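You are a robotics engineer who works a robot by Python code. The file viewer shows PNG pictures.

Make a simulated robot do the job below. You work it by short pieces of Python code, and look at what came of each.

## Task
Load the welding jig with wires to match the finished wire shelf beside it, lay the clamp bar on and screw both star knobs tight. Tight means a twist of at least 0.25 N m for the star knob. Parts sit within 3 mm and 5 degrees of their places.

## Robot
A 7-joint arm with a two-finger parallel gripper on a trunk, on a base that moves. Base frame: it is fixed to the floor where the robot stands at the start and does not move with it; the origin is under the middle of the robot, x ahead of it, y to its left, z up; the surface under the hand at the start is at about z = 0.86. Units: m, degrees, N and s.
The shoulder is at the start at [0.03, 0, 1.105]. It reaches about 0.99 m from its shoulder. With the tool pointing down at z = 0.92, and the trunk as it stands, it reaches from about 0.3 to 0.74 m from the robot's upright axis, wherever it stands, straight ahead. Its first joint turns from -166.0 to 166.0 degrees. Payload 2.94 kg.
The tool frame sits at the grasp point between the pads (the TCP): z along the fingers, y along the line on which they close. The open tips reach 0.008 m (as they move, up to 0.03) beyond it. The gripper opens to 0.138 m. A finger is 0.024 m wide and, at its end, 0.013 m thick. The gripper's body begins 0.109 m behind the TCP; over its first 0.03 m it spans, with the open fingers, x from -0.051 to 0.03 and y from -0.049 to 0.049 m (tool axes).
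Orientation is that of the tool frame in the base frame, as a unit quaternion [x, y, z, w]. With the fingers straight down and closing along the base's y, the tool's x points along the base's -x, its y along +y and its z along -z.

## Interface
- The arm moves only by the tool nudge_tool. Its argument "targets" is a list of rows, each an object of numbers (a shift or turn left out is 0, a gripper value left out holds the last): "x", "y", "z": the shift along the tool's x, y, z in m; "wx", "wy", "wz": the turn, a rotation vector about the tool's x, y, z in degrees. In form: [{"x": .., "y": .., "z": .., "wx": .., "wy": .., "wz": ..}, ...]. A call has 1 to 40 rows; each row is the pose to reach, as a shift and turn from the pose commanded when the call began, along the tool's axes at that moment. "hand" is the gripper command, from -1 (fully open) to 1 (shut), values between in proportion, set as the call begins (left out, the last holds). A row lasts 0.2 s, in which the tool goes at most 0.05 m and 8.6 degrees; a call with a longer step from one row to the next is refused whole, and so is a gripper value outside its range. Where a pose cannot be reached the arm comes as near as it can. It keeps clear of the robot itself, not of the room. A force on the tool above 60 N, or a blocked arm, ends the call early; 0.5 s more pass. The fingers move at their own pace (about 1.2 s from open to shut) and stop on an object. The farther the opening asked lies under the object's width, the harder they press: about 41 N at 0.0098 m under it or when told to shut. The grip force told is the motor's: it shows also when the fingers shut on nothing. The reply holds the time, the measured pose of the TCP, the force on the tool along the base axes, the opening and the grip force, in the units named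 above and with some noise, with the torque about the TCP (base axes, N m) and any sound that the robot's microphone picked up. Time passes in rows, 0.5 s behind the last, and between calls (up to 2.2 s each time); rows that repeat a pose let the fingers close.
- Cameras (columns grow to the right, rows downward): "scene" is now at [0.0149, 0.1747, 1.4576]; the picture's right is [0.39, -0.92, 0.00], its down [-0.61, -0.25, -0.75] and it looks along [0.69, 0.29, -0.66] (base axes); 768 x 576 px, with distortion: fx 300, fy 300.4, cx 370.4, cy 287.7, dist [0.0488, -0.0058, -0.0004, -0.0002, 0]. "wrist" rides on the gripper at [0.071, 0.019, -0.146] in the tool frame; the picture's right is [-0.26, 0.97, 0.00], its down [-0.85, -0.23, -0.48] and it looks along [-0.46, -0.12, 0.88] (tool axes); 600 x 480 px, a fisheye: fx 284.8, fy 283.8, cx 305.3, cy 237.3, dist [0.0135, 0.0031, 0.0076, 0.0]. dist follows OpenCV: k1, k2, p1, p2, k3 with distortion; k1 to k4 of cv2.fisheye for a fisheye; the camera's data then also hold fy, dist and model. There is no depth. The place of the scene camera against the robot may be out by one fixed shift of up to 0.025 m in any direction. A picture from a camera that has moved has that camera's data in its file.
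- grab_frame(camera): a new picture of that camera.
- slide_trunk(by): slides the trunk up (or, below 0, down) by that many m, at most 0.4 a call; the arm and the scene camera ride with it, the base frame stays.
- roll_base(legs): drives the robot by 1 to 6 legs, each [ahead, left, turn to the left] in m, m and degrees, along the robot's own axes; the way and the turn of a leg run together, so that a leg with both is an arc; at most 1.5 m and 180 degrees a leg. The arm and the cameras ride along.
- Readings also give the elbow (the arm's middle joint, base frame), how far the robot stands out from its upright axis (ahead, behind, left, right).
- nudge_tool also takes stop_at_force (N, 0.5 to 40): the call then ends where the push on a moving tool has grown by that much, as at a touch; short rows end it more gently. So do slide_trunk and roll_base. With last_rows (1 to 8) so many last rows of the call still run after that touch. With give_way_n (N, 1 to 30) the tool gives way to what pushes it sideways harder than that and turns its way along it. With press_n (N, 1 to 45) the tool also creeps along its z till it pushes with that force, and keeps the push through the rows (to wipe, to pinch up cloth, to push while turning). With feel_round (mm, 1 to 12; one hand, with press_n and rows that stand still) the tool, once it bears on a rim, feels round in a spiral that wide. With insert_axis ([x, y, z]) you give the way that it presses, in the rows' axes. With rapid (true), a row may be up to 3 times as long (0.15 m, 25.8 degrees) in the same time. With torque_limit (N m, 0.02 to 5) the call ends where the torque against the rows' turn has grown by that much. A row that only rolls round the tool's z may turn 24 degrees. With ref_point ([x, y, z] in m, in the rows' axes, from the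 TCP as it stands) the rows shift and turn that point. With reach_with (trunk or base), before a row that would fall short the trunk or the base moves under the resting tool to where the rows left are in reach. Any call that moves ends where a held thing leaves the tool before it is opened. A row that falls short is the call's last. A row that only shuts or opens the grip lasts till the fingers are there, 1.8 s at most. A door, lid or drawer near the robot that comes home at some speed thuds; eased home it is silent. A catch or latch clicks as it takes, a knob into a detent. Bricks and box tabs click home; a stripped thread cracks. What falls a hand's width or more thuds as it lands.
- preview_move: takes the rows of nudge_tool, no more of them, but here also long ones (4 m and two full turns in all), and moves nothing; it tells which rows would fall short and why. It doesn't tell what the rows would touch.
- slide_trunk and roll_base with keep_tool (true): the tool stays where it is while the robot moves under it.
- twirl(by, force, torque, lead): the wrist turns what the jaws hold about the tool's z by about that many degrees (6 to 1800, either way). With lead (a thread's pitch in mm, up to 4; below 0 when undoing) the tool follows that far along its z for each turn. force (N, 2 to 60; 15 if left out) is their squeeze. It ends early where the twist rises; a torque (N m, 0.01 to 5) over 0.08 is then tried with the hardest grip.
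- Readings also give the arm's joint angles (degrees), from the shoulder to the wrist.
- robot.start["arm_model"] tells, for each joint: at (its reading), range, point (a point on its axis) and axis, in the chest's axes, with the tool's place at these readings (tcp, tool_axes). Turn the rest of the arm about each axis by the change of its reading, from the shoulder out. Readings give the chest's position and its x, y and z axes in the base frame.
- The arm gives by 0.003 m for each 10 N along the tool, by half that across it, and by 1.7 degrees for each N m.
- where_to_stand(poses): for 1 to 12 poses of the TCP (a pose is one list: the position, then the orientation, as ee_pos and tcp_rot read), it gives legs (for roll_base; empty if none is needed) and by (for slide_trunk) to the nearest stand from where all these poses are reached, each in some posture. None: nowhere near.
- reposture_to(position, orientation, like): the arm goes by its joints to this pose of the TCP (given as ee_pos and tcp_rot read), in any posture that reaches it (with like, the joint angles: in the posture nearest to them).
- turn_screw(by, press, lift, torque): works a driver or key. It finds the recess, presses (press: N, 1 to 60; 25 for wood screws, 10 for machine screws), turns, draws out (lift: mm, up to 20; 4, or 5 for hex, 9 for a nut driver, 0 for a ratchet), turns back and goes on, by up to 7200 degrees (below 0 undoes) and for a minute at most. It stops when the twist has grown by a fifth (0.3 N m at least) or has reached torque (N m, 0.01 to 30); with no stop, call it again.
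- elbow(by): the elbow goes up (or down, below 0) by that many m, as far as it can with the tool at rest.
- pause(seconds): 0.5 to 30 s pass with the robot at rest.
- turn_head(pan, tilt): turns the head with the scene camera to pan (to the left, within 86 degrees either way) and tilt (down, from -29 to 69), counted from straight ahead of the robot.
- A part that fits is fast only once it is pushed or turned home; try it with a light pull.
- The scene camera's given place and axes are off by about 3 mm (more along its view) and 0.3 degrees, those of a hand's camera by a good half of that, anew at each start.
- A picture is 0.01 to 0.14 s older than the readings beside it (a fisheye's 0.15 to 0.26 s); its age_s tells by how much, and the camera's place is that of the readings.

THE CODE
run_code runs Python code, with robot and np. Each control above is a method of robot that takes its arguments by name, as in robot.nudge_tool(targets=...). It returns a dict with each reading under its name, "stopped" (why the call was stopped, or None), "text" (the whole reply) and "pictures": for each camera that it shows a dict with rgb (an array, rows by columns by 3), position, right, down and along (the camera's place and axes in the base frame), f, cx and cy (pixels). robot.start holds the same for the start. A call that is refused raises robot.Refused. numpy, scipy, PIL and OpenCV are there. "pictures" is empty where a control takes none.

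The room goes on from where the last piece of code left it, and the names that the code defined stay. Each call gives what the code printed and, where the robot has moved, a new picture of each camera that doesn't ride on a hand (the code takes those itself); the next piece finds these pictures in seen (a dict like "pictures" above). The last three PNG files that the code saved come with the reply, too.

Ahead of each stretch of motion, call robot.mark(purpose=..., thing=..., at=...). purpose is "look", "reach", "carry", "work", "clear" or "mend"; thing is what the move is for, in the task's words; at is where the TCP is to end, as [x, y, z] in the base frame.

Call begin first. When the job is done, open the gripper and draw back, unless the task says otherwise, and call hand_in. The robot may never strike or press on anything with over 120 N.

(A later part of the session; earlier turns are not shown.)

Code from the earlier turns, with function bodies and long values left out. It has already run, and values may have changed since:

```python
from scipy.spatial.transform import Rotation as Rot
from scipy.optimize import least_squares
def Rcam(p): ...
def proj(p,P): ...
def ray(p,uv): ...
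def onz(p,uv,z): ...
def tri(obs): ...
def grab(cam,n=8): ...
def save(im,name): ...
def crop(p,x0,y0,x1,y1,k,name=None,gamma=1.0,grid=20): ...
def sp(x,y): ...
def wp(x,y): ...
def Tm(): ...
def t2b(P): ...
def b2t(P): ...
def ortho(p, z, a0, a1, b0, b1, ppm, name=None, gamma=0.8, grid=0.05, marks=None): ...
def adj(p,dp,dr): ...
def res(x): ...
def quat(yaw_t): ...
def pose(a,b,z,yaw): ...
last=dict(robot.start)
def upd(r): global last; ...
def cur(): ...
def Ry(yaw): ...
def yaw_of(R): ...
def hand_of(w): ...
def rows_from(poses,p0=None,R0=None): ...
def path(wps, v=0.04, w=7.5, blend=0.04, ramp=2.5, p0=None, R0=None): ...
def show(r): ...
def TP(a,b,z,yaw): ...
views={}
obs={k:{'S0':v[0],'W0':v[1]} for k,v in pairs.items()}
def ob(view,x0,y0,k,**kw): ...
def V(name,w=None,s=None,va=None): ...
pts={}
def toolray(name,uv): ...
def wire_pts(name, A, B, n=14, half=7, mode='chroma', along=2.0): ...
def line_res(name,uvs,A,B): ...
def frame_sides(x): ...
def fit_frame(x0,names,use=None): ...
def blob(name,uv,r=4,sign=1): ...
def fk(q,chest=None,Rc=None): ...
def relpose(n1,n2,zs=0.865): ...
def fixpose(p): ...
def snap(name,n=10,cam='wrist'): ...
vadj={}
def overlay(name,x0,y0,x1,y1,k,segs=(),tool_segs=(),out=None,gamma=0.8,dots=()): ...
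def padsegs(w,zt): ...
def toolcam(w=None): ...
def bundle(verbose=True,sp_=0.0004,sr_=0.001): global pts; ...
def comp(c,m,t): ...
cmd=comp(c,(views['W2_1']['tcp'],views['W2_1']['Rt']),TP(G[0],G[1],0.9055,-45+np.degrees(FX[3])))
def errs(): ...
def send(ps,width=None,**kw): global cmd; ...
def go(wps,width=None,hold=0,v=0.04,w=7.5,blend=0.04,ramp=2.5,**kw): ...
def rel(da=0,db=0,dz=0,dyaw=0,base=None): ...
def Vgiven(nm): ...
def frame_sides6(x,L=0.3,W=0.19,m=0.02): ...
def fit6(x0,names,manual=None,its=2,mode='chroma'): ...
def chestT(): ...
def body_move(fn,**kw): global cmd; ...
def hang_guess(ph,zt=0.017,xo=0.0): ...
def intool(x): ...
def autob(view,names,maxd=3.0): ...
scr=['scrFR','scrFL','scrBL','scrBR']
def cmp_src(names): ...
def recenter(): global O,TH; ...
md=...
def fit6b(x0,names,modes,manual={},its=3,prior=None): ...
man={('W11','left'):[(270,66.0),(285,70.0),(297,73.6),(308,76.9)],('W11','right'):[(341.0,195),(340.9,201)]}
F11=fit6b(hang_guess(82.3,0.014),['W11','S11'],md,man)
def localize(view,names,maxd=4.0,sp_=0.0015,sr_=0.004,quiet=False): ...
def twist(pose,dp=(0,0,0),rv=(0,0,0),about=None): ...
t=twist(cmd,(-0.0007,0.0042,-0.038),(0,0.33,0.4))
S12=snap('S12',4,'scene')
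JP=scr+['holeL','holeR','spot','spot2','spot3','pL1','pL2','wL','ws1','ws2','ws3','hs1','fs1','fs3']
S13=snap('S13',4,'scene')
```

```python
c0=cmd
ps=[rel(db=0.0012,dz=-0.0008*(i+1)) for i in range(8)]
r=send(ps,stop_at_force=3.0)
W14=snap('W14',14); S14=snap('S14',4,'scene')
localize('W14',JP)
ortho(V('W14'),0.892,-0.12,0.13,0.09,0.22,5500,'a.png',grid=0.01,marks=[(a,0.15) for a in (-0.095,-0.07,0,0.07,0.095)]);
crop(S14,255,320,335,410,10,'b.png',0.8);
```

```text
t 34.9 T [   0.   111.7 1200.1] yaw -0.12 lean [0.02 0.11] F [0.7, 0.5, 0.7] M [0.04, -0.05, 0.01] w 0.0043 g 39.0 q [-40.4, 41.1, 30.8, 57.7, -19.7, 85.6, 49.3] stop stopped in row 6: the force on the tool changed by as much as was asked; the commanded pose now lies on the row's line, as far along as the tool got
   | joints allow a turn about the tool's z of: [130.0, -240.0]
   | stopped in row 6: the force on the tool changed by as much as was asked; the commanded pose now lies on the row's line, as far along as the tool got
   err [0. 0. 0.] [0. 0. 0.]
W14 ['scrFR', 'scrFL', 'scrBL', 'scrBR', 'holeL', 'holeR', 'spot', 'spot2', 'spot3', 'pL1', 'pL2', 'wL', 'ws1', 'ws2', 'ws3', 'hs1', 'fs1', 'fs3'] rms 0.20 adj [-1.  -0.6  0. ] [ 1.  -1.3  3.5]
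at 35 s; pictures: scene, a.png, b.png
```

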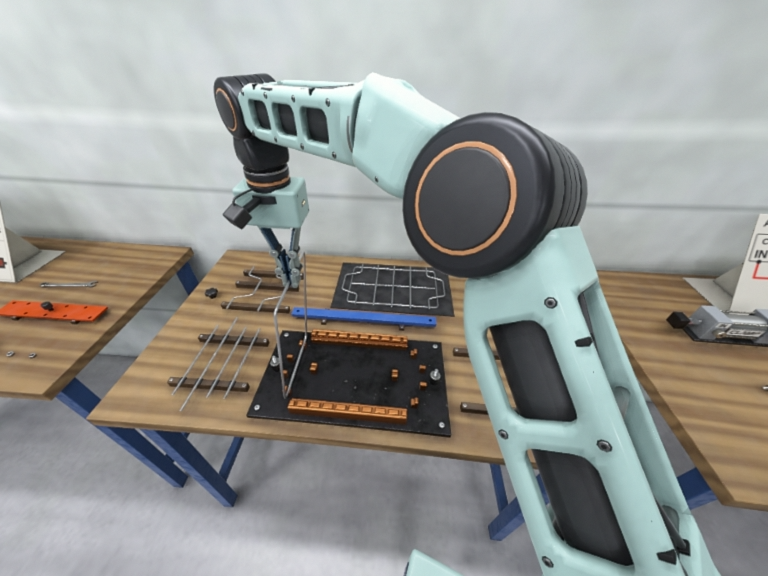

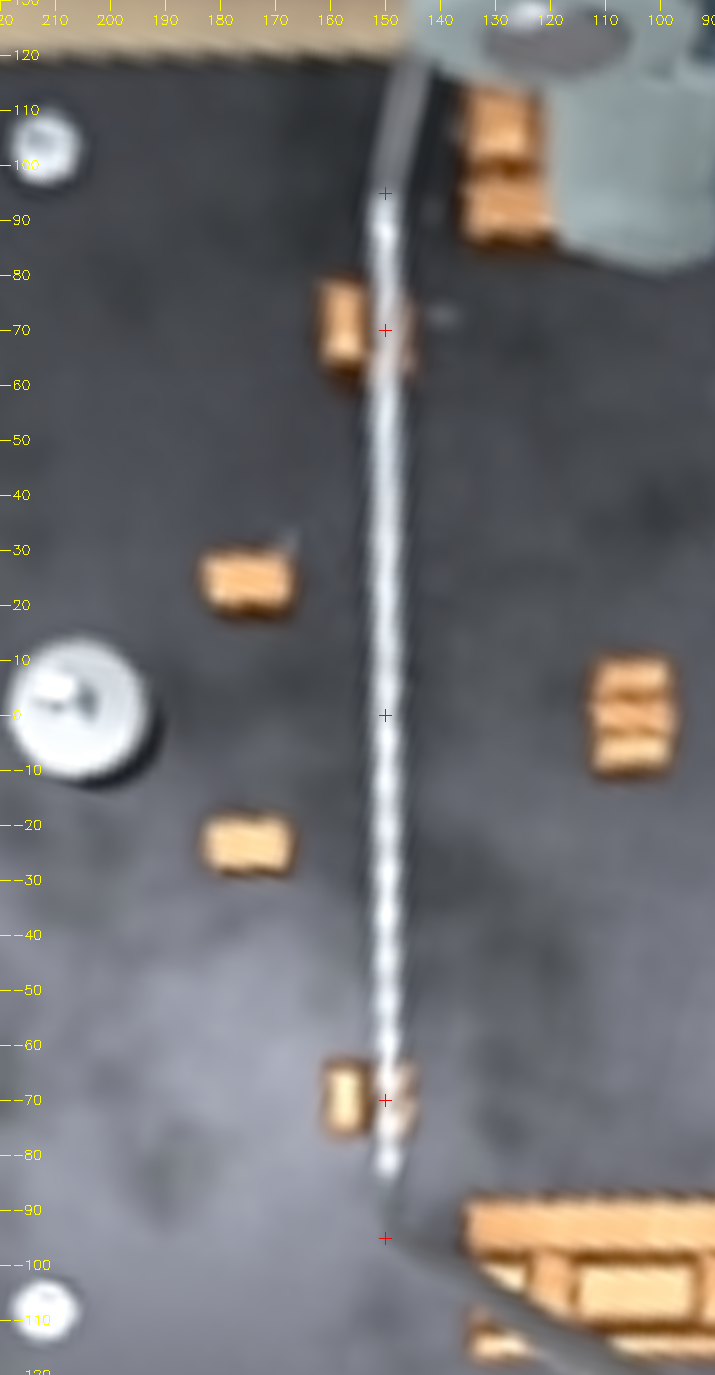

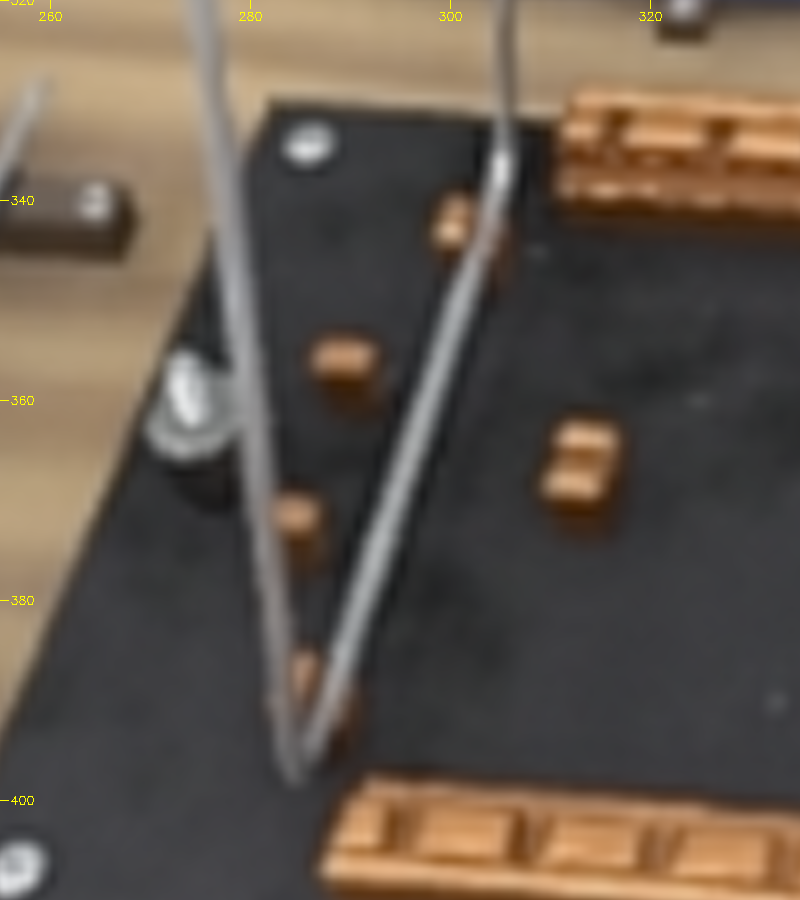

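```python
cmd=(rel(db=0.0012,dz=-0.002,base=c0)[0],c0[1]); print(b2t(cmd[0]),errs())
_send=send
def send(ps,width=None,**kw):
    global cmd
    c0=cmd
    if width is not None: kw['hand']=hand_of(width)
    r=upd(robot.nudge_tool(targets=rows_from(ps,*cmd),**kw))
    if r.get('stopped') and 'lies on the row' in r['stopped'] and 'press_n' not in kw:
        pts_=[c0]+list(ps); m=cur()[0]; best=None
        for i in range(len(ps)):
            A,B=np.array(pts_[i][0]),np.array(pts_[i+1][0]); d=B-A; s=np.clip((m-A)@d/(d@d+1e-12),0,1); q=A+s*d; e=np.linalg.norm(q-m)
            if best is None or e<best[0]: best=(e,q,pts_[i][1]*Rot.from_rotvec(s*(pts_[i][1].inv()*pts_[i+1][1]).as_rotvec()))
        cmd=(best[1],best[2])
    elif r.get('stopped') or 'press_n' in kw or 'give_way_n' in kw: cmd=cur()
    else: cmd=(np.array(ps[-1][0]),ps[-1][1])
    show(r); print('   cmd',(b2t(cmd[0])*1000).round(1),round(yaw_of(cmd[1]),2),'err',*errs()); return r
ct=b2t(cmd[0]); piv=np.array([ct[0],ct[1]+0.0389,ct[2]-0.2975]); print(piv)
def arcp(ph,rad=0.2992): f=np.radians(ph); return (t2b(piv+[0,-rad*np.cos(f),rad*np.sin(f)]),cmd[1])
wps=[arcp(ph) for ph in np.linspace(81.5,5,40)]
ps=path(wps,0.022,7,0,3,*cmd); print(len(ps),robot.preview_move(targets=rows_from(ps,*cmd))['text'])
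robot.mark(purpose='carry',thing='wire frame',at=list(arcp(0)[0]))
r=send(ps+[ps[-1]]*3)
W15=snap('W15',12); S15=snap('S15',4,'scene')
crop(W15,0,0,600,480,2.5,'a.png',0.8,50);
crop(S15,240,310,470,445,6,'b.png',0.8);
```

```text
[-0.00063476  0.11097096  1.1992    ] (array([0.6, 0.7, 0.9]), array([ 0.11, -0.35, -0.29]))
[-0.00063476  0.14987096  0.9017    ]
22 every row is in reach
t 39.9 T [   1.1 -146.8  928.2] yaw -0.01 lean [-0.44  0.18] F [0.8, -0.3, -1.5] M [-0.04, 0.04, -0.17] w 0.0043 g 38.5 q [-14.4, 42.1, 21.5, 105.0, -23.3, 37.6, 32.8] stop None
   | mean force: [0.75, -0.09, -0.36]
   | joints allow a turn about the tool's z of: [210.0, -230.0]
   cmd [  -0.6 -148.2  927.8] 0.17 err [1.8 1.4 0.4] [ 0.18  0.11 -0.18]
at 40 s; pictures: scene, a.png, b.png
```

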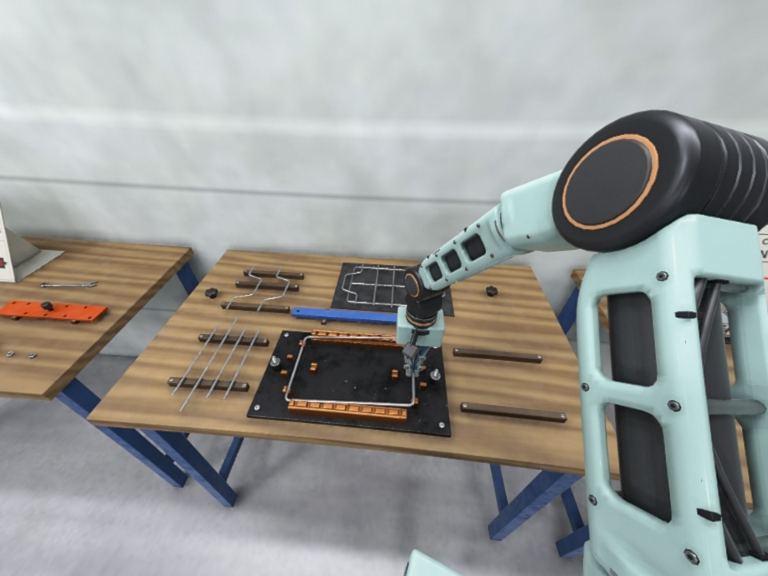

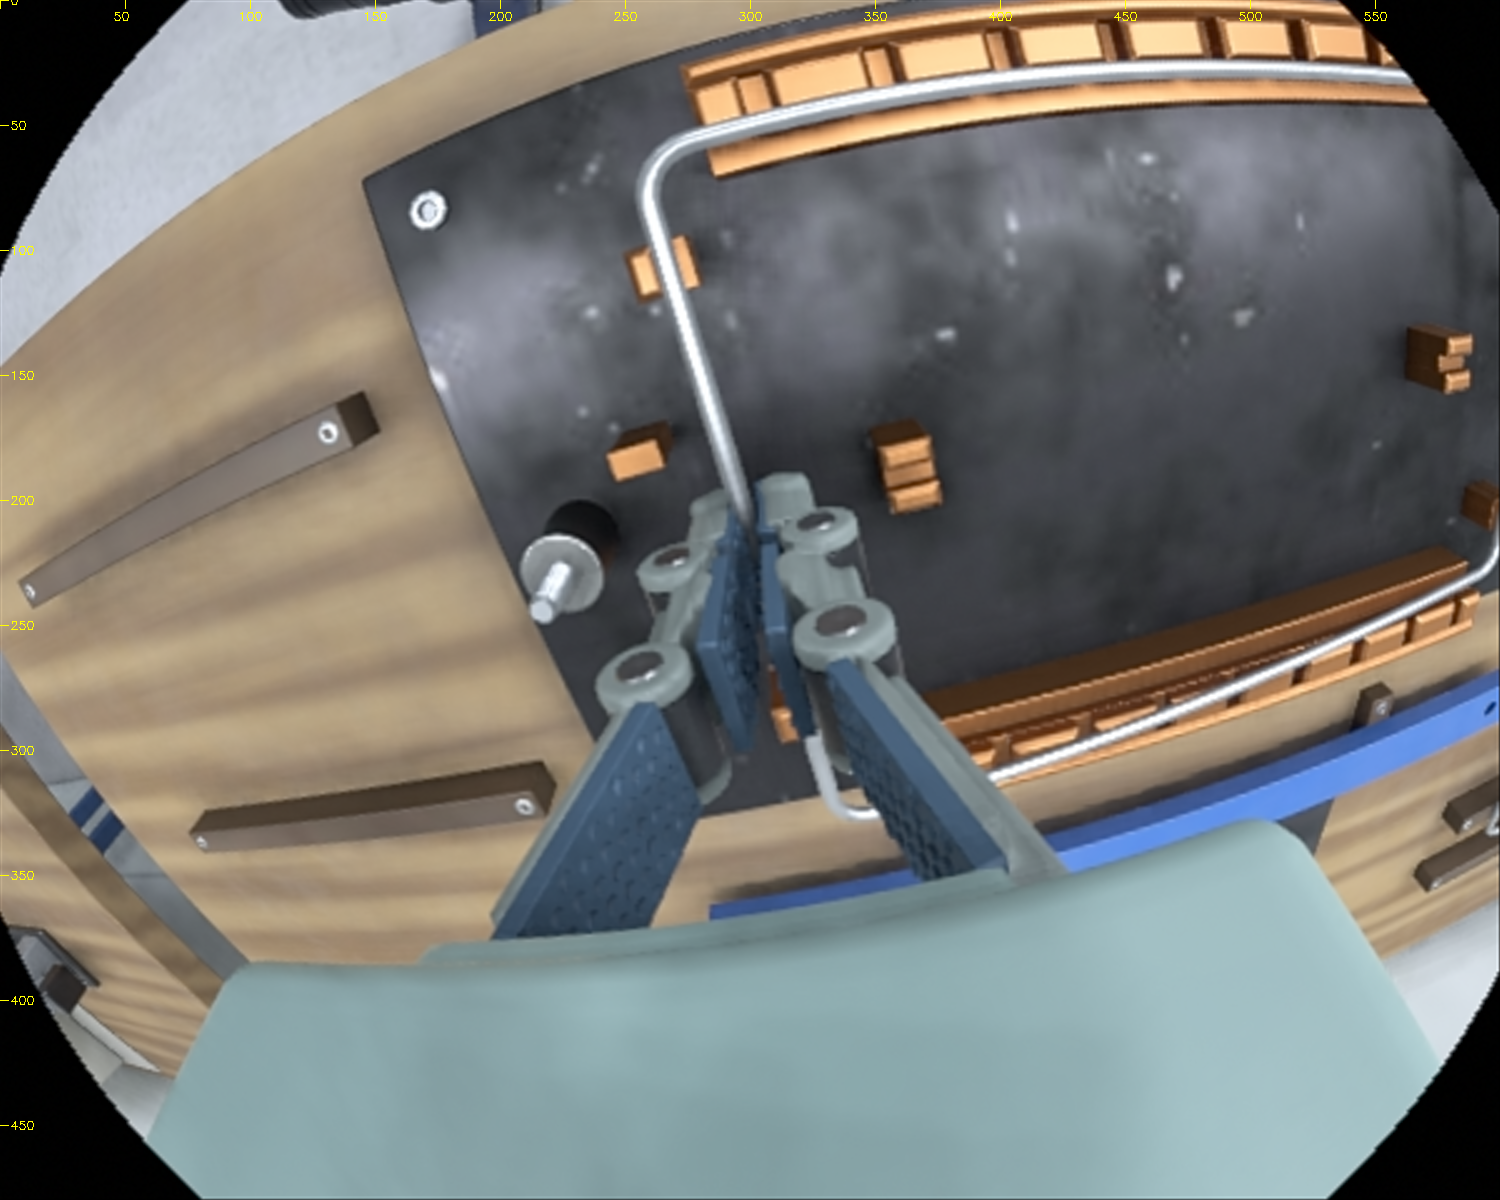

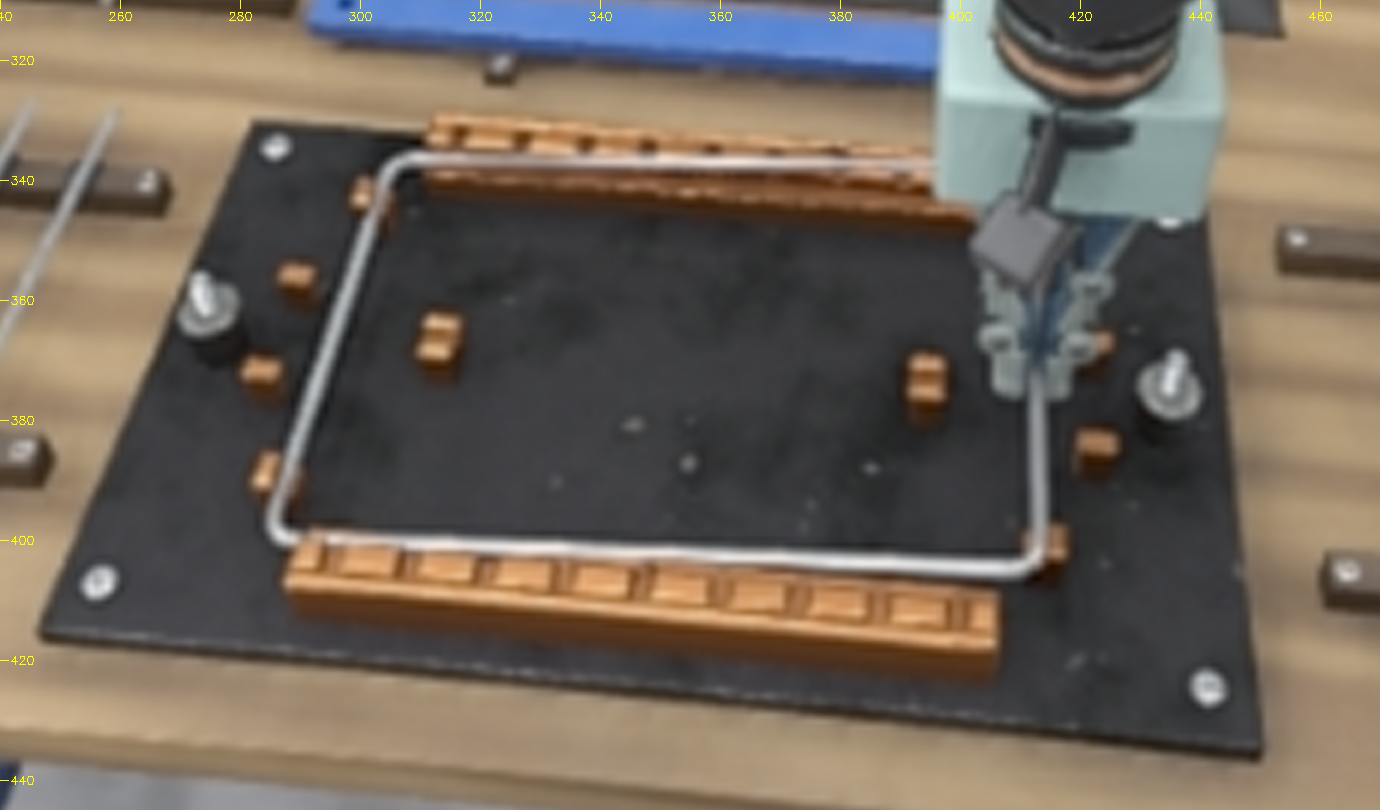

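```python
localize('W15',['scrFR','fs1','fs3','fs2','fs4','spot','spot2','spot3','s4','s8' if 's8' in pts else 's4'][:9],5)
ob('W15',0,0,2.5,tipR=(541,609),wR=(563,573),cFR=(362,181),ledFR=(715,178),pR1=(637,458))
for k in ('tipR','wR','cFR','ledFR','pR1'): print(k,(proj(V('W15'),pts[k])-obs[k]['W15']).round(1))
md={('W15','near'):('gray',9),('W15','left'):('chroma',8),('W15','right'):('gray',6),('S15','far'):('gray',4),('S15','near'):('gray',4),('S15','left'):('chroma',3)}
x0=np.r_[0,0,0.903,(Rot.from_euler('z',90,degrees=True)*Rot.from_euler('y',5,degrees=True)).as_rotvec()]
F15=fit6b(x0,['W15','S15'],md); H=intool(F15)
overlay('W15',200,0,600,350,4,frame_sides6(F15).values(),(),'a.png',0.8);
ortho(V('W15'),0.9005,-0.125,-0.08,-0.15,0.0,11000,'b.png',grid=0.005);
```

```text
W15 ['scrFR', 'fs1', 'fs3', 'fs2', 'fs4', 'spot', 'spot2', 'spot3', 's4'] rms 0.27 adj [-0.6 -1.1  0.7] [ 2.3  0.2 -1.9]
tipR [-0.2  1.5]
wR [-1.2  0.2]
cFR [-0.7 -0.3]
ledFR [-3.4 -1.4]
pR1 [-0.9  0.8]
{('W15', 'near'): (10, -0.01), ('W15', 'left'): (10, 0.02), ('W15', 'right'): (10, -0.03), ('S15', 'near'): (6, 0.16), ('S15', 'far'): (10, 0.02)}
corners [[95.9, -148.0, 919.2], [-94.1, -148.9, 918.2], [-95.4, 150.0, 892.8], [94.6, 150.9, 893.8]]
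{'top': [0.2, -1.7, 9.5], 'bot': [1.3, 297.2, 35.8], 'dir': [999.9, -4.8, 12.6]} hang 5.04
at 40 s; pictures: a.png, b.png
```

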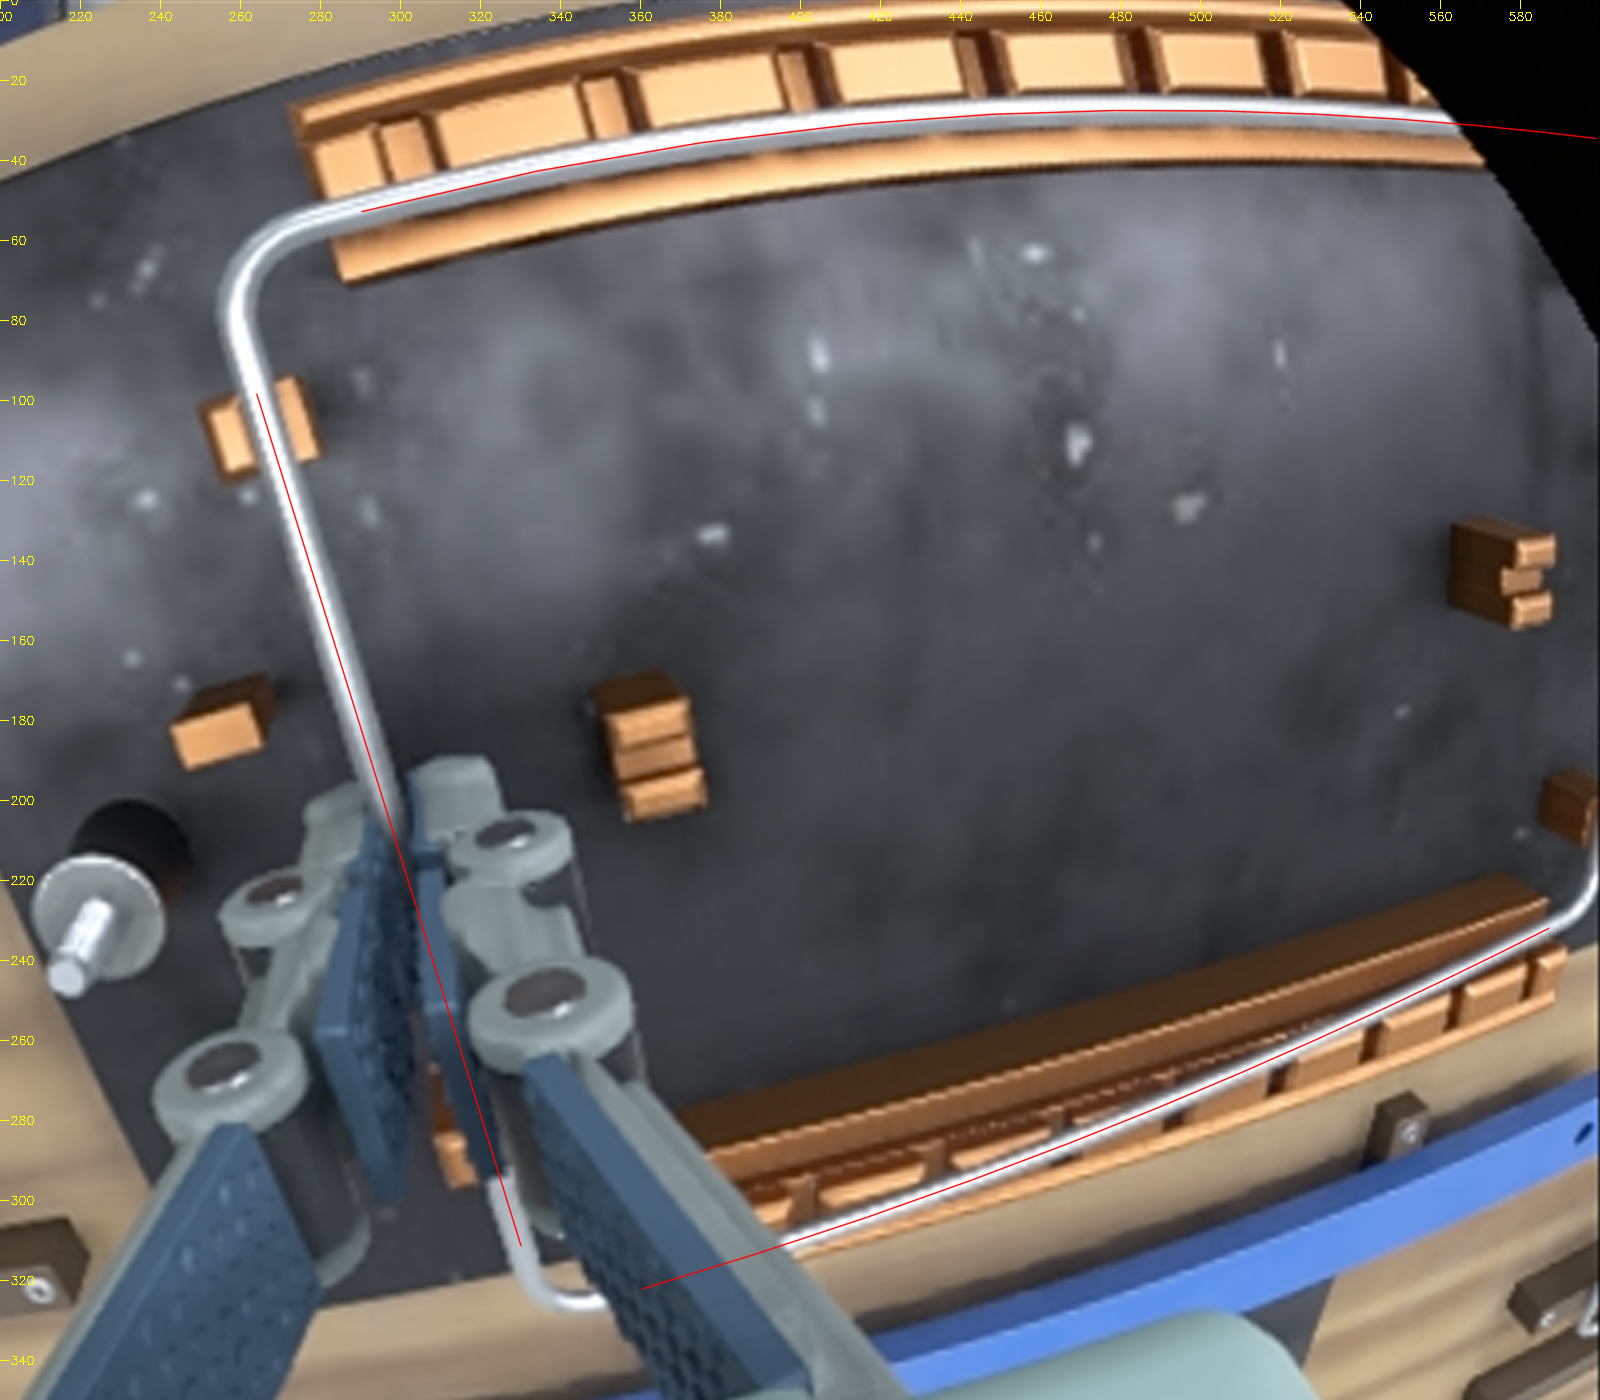

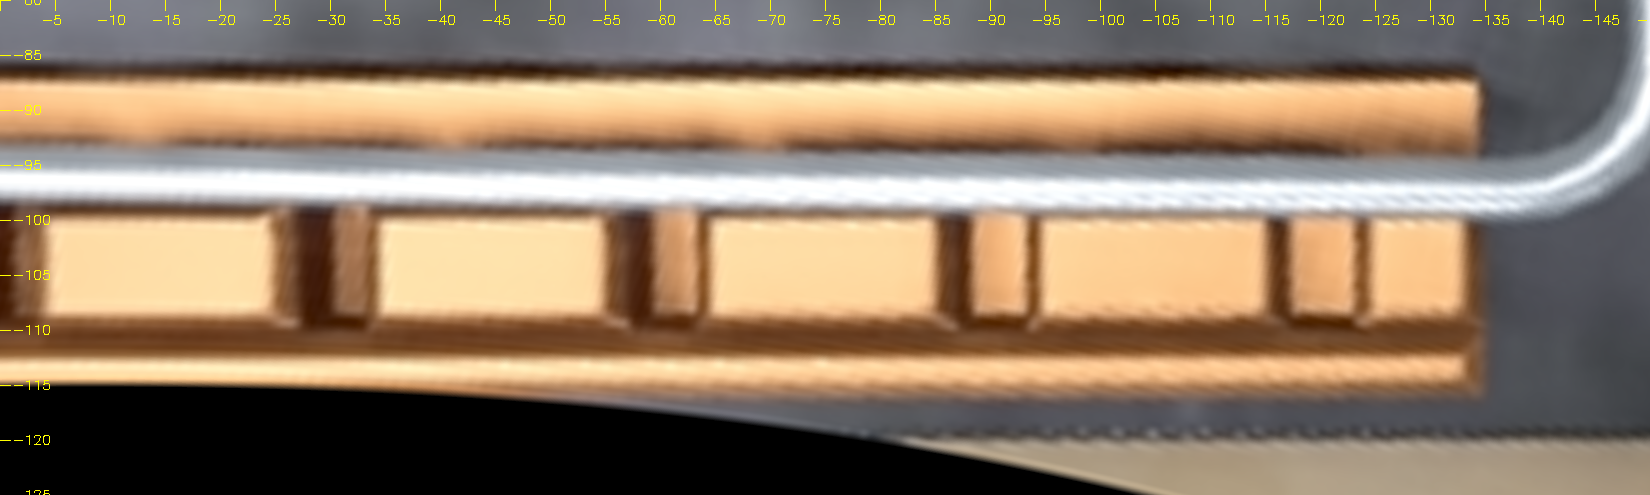

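```python
t1=twist(cmd,(-0.0008,-0.0008,-0.012),(0,0,-0.25)); t2=twist(cmd,(-0.0008,-0.0012,-0.032),(0,0,-0.25))
ps=path([t1,t2],0.004,5,0,1,*cmd)
r=send(ps,stop_at_force=4.0)
W16=snap('W16',12); S16=snap('S16',4,'scene')
localize('W16',['scrFR','fs1','fs3','fs2','spot','spot2','spot3','s4'],5)
md={('W16','near'):('gray',9),('W16','left'):('chroma',8),('W16','right'):('gray',6),('S16','far'):('gray',4),('S16','near'):('gray',4)}
x0=np.r_[0,0,0.892,0,0,np.pi/2]
F16=fit6b(x0,['W16','S16'],md); H=intool(F16)
overlay('W16',200,0,600,350,4,frame_sides6(F16).values(),(),'a.png',0.8);
crop(S16,240,310,470,445,6,'b.png',0.8);
```

```text
t 42.5 T [  -0.8 -150.3  902.3] yaw -0.24 lean [-0.44  0.18] F [1.5, 0.4, 0.7] M [-0.05, 0.16, -0.28] w 0.0043 g 38.9 q [-15.6, 45.0, 19.7, 105.1, -24.4, 34.5, 33.6] stop stopped in row 10: the force on the tool changed by as much as was asked; the commanded pose now lies on the row's line, as far along as the tool got
   | joints allow a turn about the tool's z of: [210.0, -240.0]
   | stopped in row 10: the force on the tool changed by as much as was asked; the commanded pose now lies on the row's line, as far along as the tool got
   cmd [  -1.4 -149.3  902.3] -0.08 err [ 0.7 -1.1  0. ] [ 0.18  0.11 -0.16]
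W16 ['scrFR', 'fs1', 'fs3', 'spot', 'spot2', 'spot3', 's4'] rms 0.23 adj [ 0.7  1.3 -0.1] [-1.5  2.2  1.5]
{('W16', 'near'): (10, 0.0), ('W16', 'left'): (5, -0.02), ('W16', 'right'): (11, 0.01), ('S16', 'near'): (5, -0.13), ('S16', 'far'): (10, -0.06)}
corners [[94.9, -149.7, 892.4], [-95.1, -149.6, 893.0], [-95.0, 150.4, 892.9], [95.0, 150.3, 892.3]]
{'top': [-0.7, 0.6, 9.6], 'bot': [0.4, 300.6, 10.6], 'dir': [1000.0, -3.7, 4.3]} hang 0.19
at 42 s; pictures: scene, a.png, b.png
```

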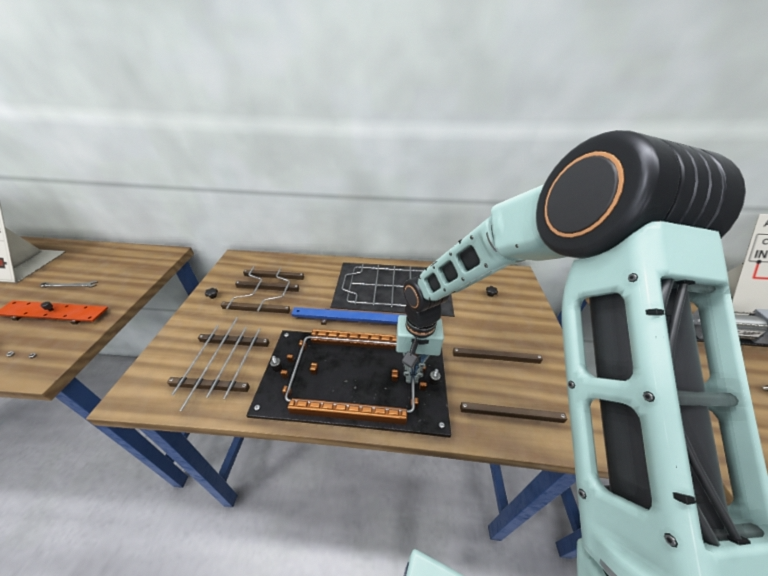

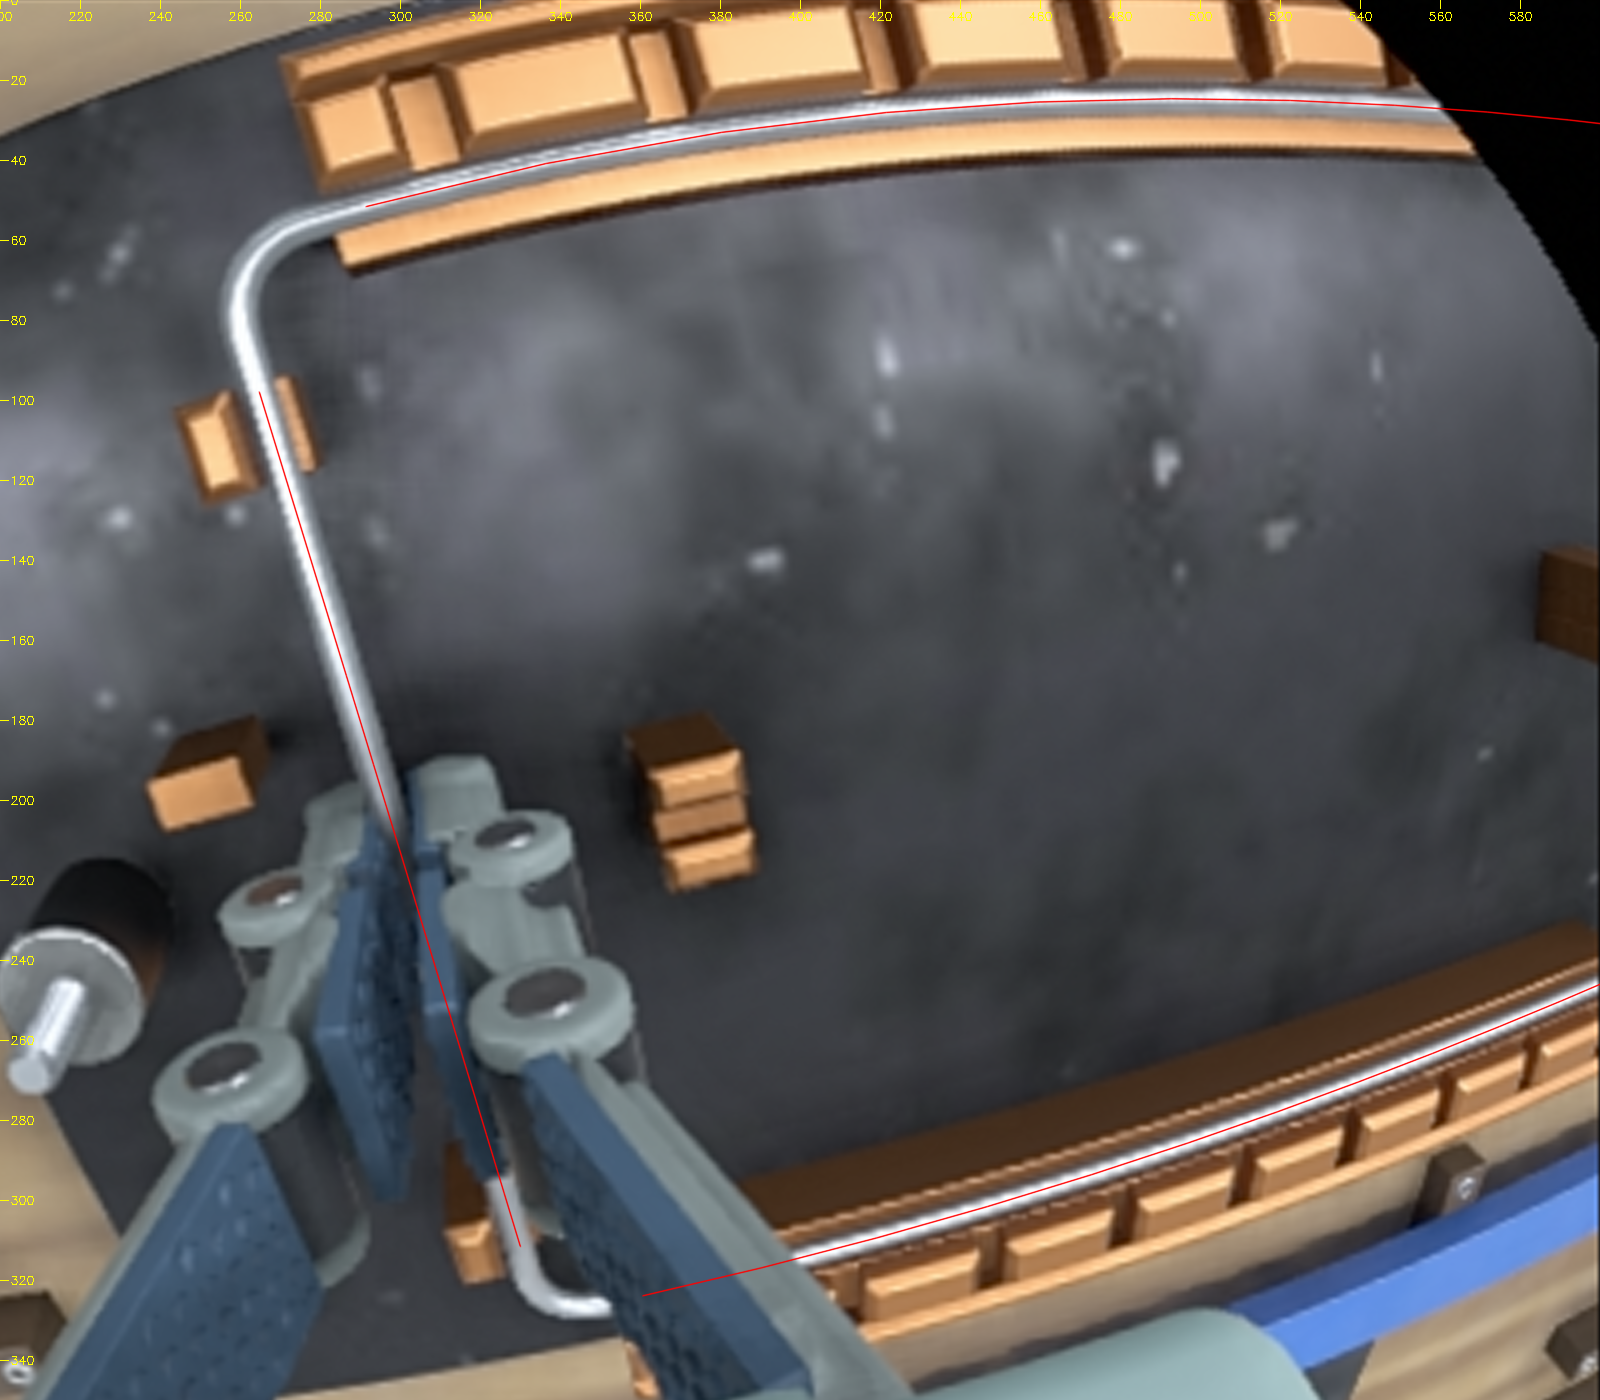

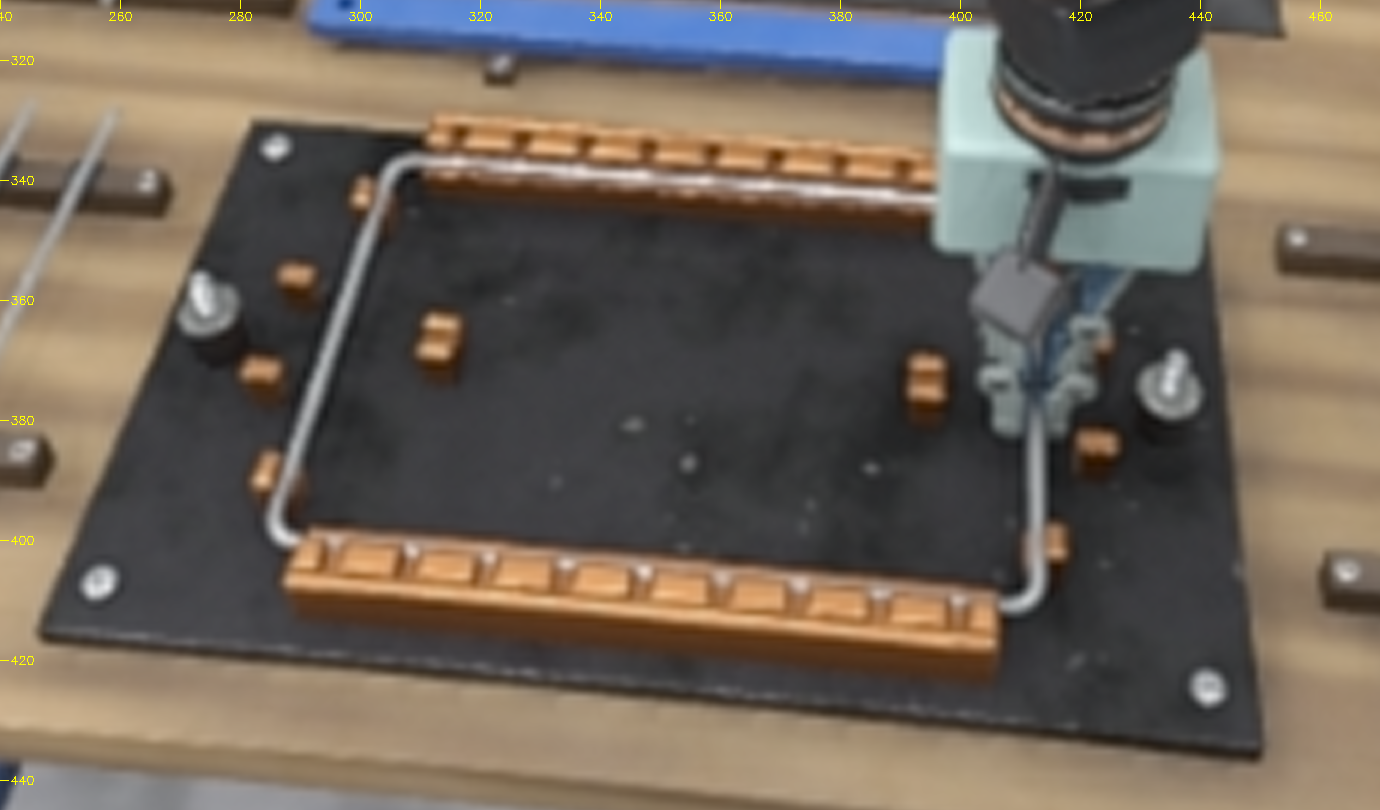

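```python
robot.mark(purpose='clear',thing='wire frame',at=list(t2b([0,-0.15,0.99])))
r=send([cmd]*2,hand=hand_of(0.02))
r=go([rel(dz=0.09)],v=0.03,ramp=1.5)
for nm,o in dict(chestcorner=[('W6',(134,690)),('W9',(172,560)),('W8',(135,660))],vent=[('W6',(160,448)),('W9',(188,430)),('W8',(163,425))],pelvisfront=[('W6',(176,412)),('W9',(197,410)),('W8',(181,388))],
   coverR=[('W6',(305,577)),('W9',(275,520)),('W8',(303,558))],coverRlow=[('W6',(428,525)),('W9',(360,485)),('W8',(428,510))],kneeR=[('W6',(556,495)),('W8',(556,485)),('W2_1',(516,219))]).items():
    X,e=tri([(V(v),np.array(u)/2.5) for v,u in o]); print(nm,X.round(3),e)
crop(views['W10'],0,70,200,250,5,'a.png',0.8,10)
crop(views['W11'],40,0,240,80,7,'b.png',0.8,10)
for uv in [(505,530),(570,545),(222,497),(172,478)]: print('leg foot',(b2t(onz(V('S0'),uv,0.0))*1000).round(0))
for uv in [(54,395),(672,455)]: print('edge',(b2t(onz(V('S0'),uv,0.8625))*1000).round(0))
crop(views['S10'],60,400,660,576,2.6,'c.png',0.7,20);
```

```text
t 43.2 T [  -1.2 -150.3  902.1] yaw -0.24 lean [-0.44  0.18] F [-0.3, 0.1, -0.8] M [0.04, -0.01, 0.01] w 0.0195 g 0.1 q [-15.6, 45.0, 19.7, 105.1, -24.4, 34.5, 33.7] stop None
   | mean force: [0.4, 0.1, 0.07]
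   | joints allow a turn about the tool's z of: [210.0, -240.0]
   cmd [  -1.4 -149.3  902.3] -0.08 err [ 0.3 -1.  -0.2] [ 0.18  0.11 -0.16]
t 44.7 T [  -0.6 -149.9  992.2] yaw -0.23 lean [-0.32  0.16] F [0.2, 0.3, 0.2] M [-0.02, 0.02, -0.01] w 0.0195 g 0.0 q [-12.0, 34.9, 24.1, 105.0, -19.1, 44.5, 29.4] stop None
   | joints allow a turn about the tool's z of: [210.0, -230.0]
   cmd [  -1.4 -149.3  992.3] -0.08 err [ 0.8 -0.7 -0.1] [ 0.16 -0.01 -0.16]
chestcorner [ 0.094 -0.104  0.88 ] [array([ 0.01, -0.19]), array([0.46, 0.2 ]), array([-0.89, -0.15])]
vent [-0.016 -0.036  0.714] [array([ 0.04, -0.17]), array([-0.12,  0.66]), array([ 0.15, -0.89])]
pelvisfront [-0.027 -0.02   0.681] [array([0.03, 0.07]), array([ 0.19, -0.17]), array([-0.34,  0.19])]
coverR [ 0.037 -0.166  0.651] [array([-0.11,  0.18]), array([ 0.27, -0.17]), array([-0.29,  0.09])]
coverRlow [ 0.122 -0.151  0.581] [array([ 0.54, -0.66]), array([-0.41,  0.86]), array([ 0.06, -0.65])]
kneeR [ 0.187 -0.185  0.43 ] [array([ 0.09, -0.1 ]), array([-0.9 ,  0.07]), array([0.61, 0.59])]
leg foot [-111. -560.    0.]
leg foot [-126. -781.    0.]
leg foot [-116.  544.    0.]
leg foot [-69. 781.   0.]
edge [-163.  587.  862.]
edge [-162. -591.  862.]
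at 45 s; pictures: scene, a.png, b.png, c.png
```

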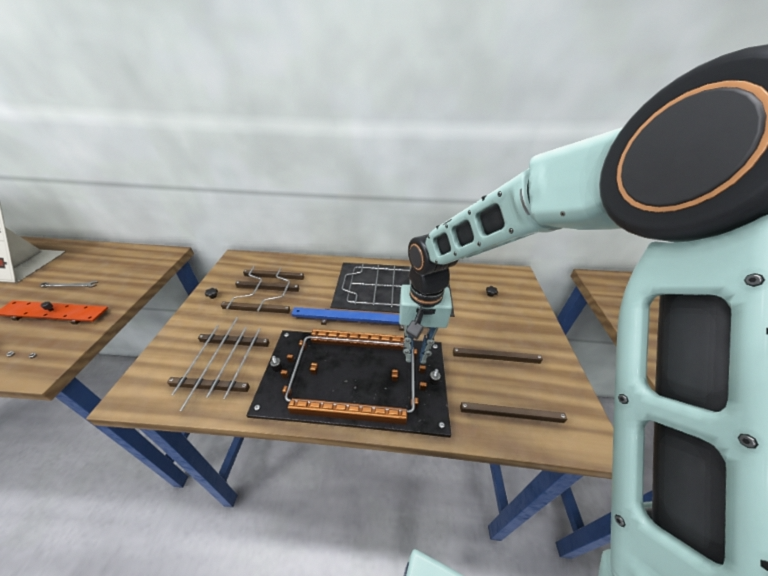

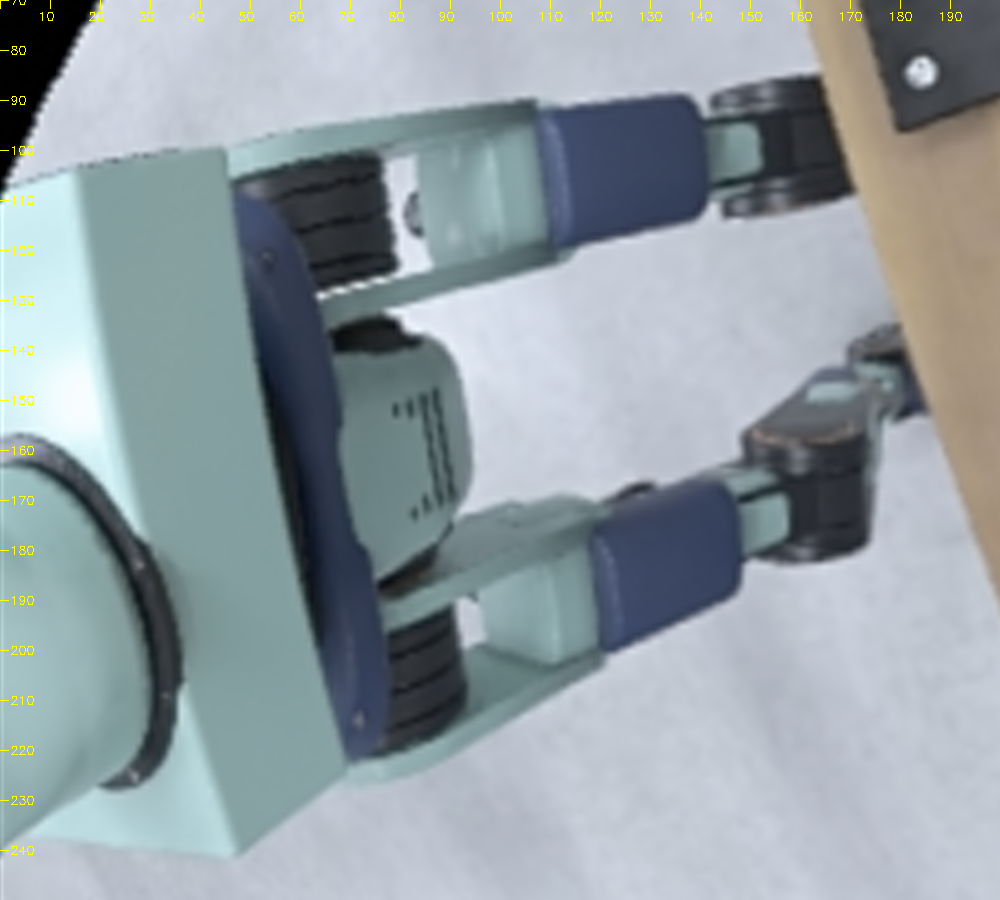

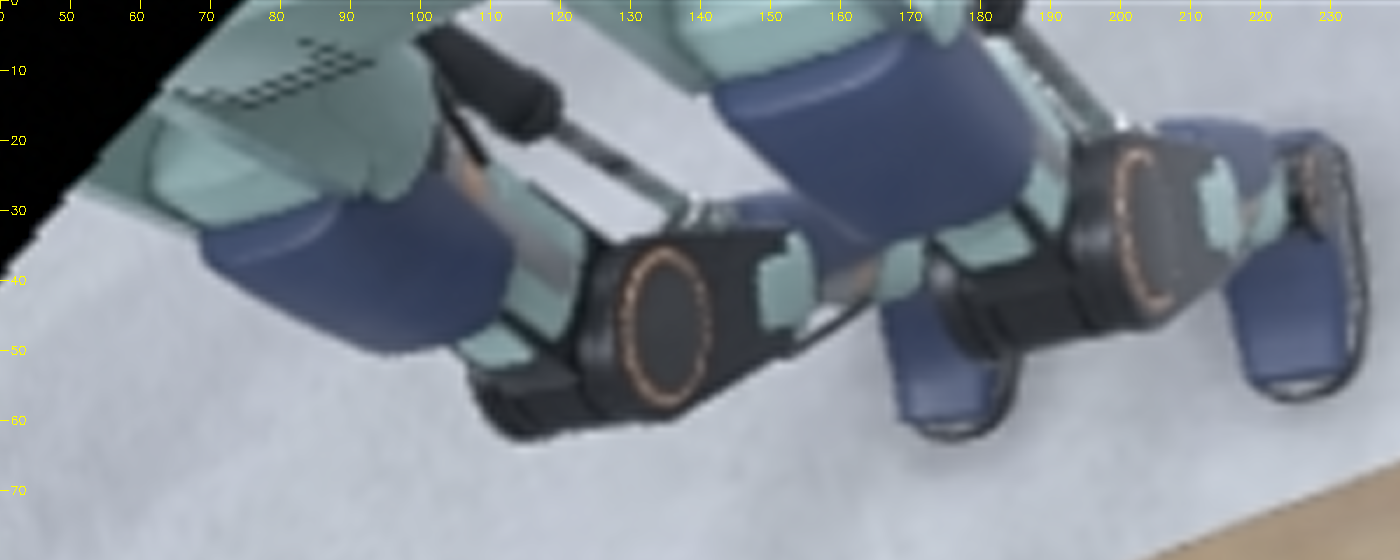

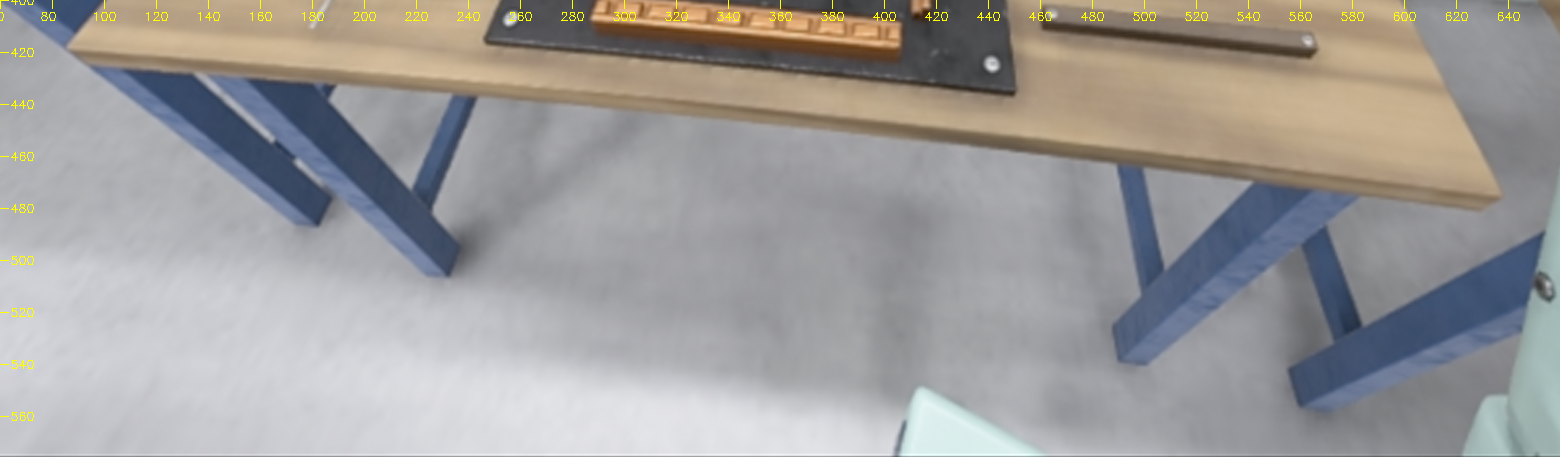

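```python
robot.mark(purpose='reach',thing='long wire',at=list(t2b([0.01,0.385,0.90])))
r=body_move(robot.roll_base,legs=[[0.0,0.45,0.0]])
W17=snap('W17',12); S17=snap('S17',6,'scene')
JP2=scr+['holeL','spot','spot2','spot3','pL1','pL2','ws1','ws2','ws3','hs1','hs3']
crop(W17,0,0,600,480,2.5,'a.png',0.8,50);
o=overlay('W17',0,0,600,480,2.5,dots=[pts[k] for k in pts if k[:2] in('ws','hs','sc','ho','pL')],out='a.png')
print(last['text'])
```

```text
t 49.1 T [133.9 293.7 992.6] yaw -0.12 lean [-0.57  0.08] F [0.0, -0.8, 0.0] M [0.0, -0.01, 0.0] w 0.0195 g 0.0 q [-12.1, 34.9, 24.1, 104.9, -19.1, 44.6, 29.5] stop None
   err [ 1.3 -2.2 -0.7] [ 0.11  0.23 -0.16] base [-364.  187.    0.] -16.62 chest [-0.0011, 0.4645, 1.2152] [0.499, 0.283, 0.302, 0.283]
clock: 49.1
ee_pos: [0.4433, 0.7117, 0.9926]
tcp_rot: [-0.146, 0.989, 0.0, -0.005]
force: [0.0, -0.8, 0.0]
ft_torque: [0.0, -0.01, 0.0]
gripper_width: 0.0195
grip_force: 0.0
joint angles: [-12.1, 34.9, 24.1, 104.9, -19.1, 44.6, 29.5]
elbow: [0.2541, 0.5261, 1.4922]
trunk travel left (down, up): [-0.435, 0.019]
robot x, y, heading: [-0.0023, 0.4651, 0.3]
stands out: [0.499, 0.283, 0.302, 0.283]
chest position: [-0.0011, 0.4645, 1.2152]
chest axes: [[1.0, 0.002, 0.0], [-0.002, 1.0, -0.0004], [0.0, 0.0004, 1.0]]
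head pan, tilt: [22.7, 41.3]
at 49 s; pictures: scene, a.png
```

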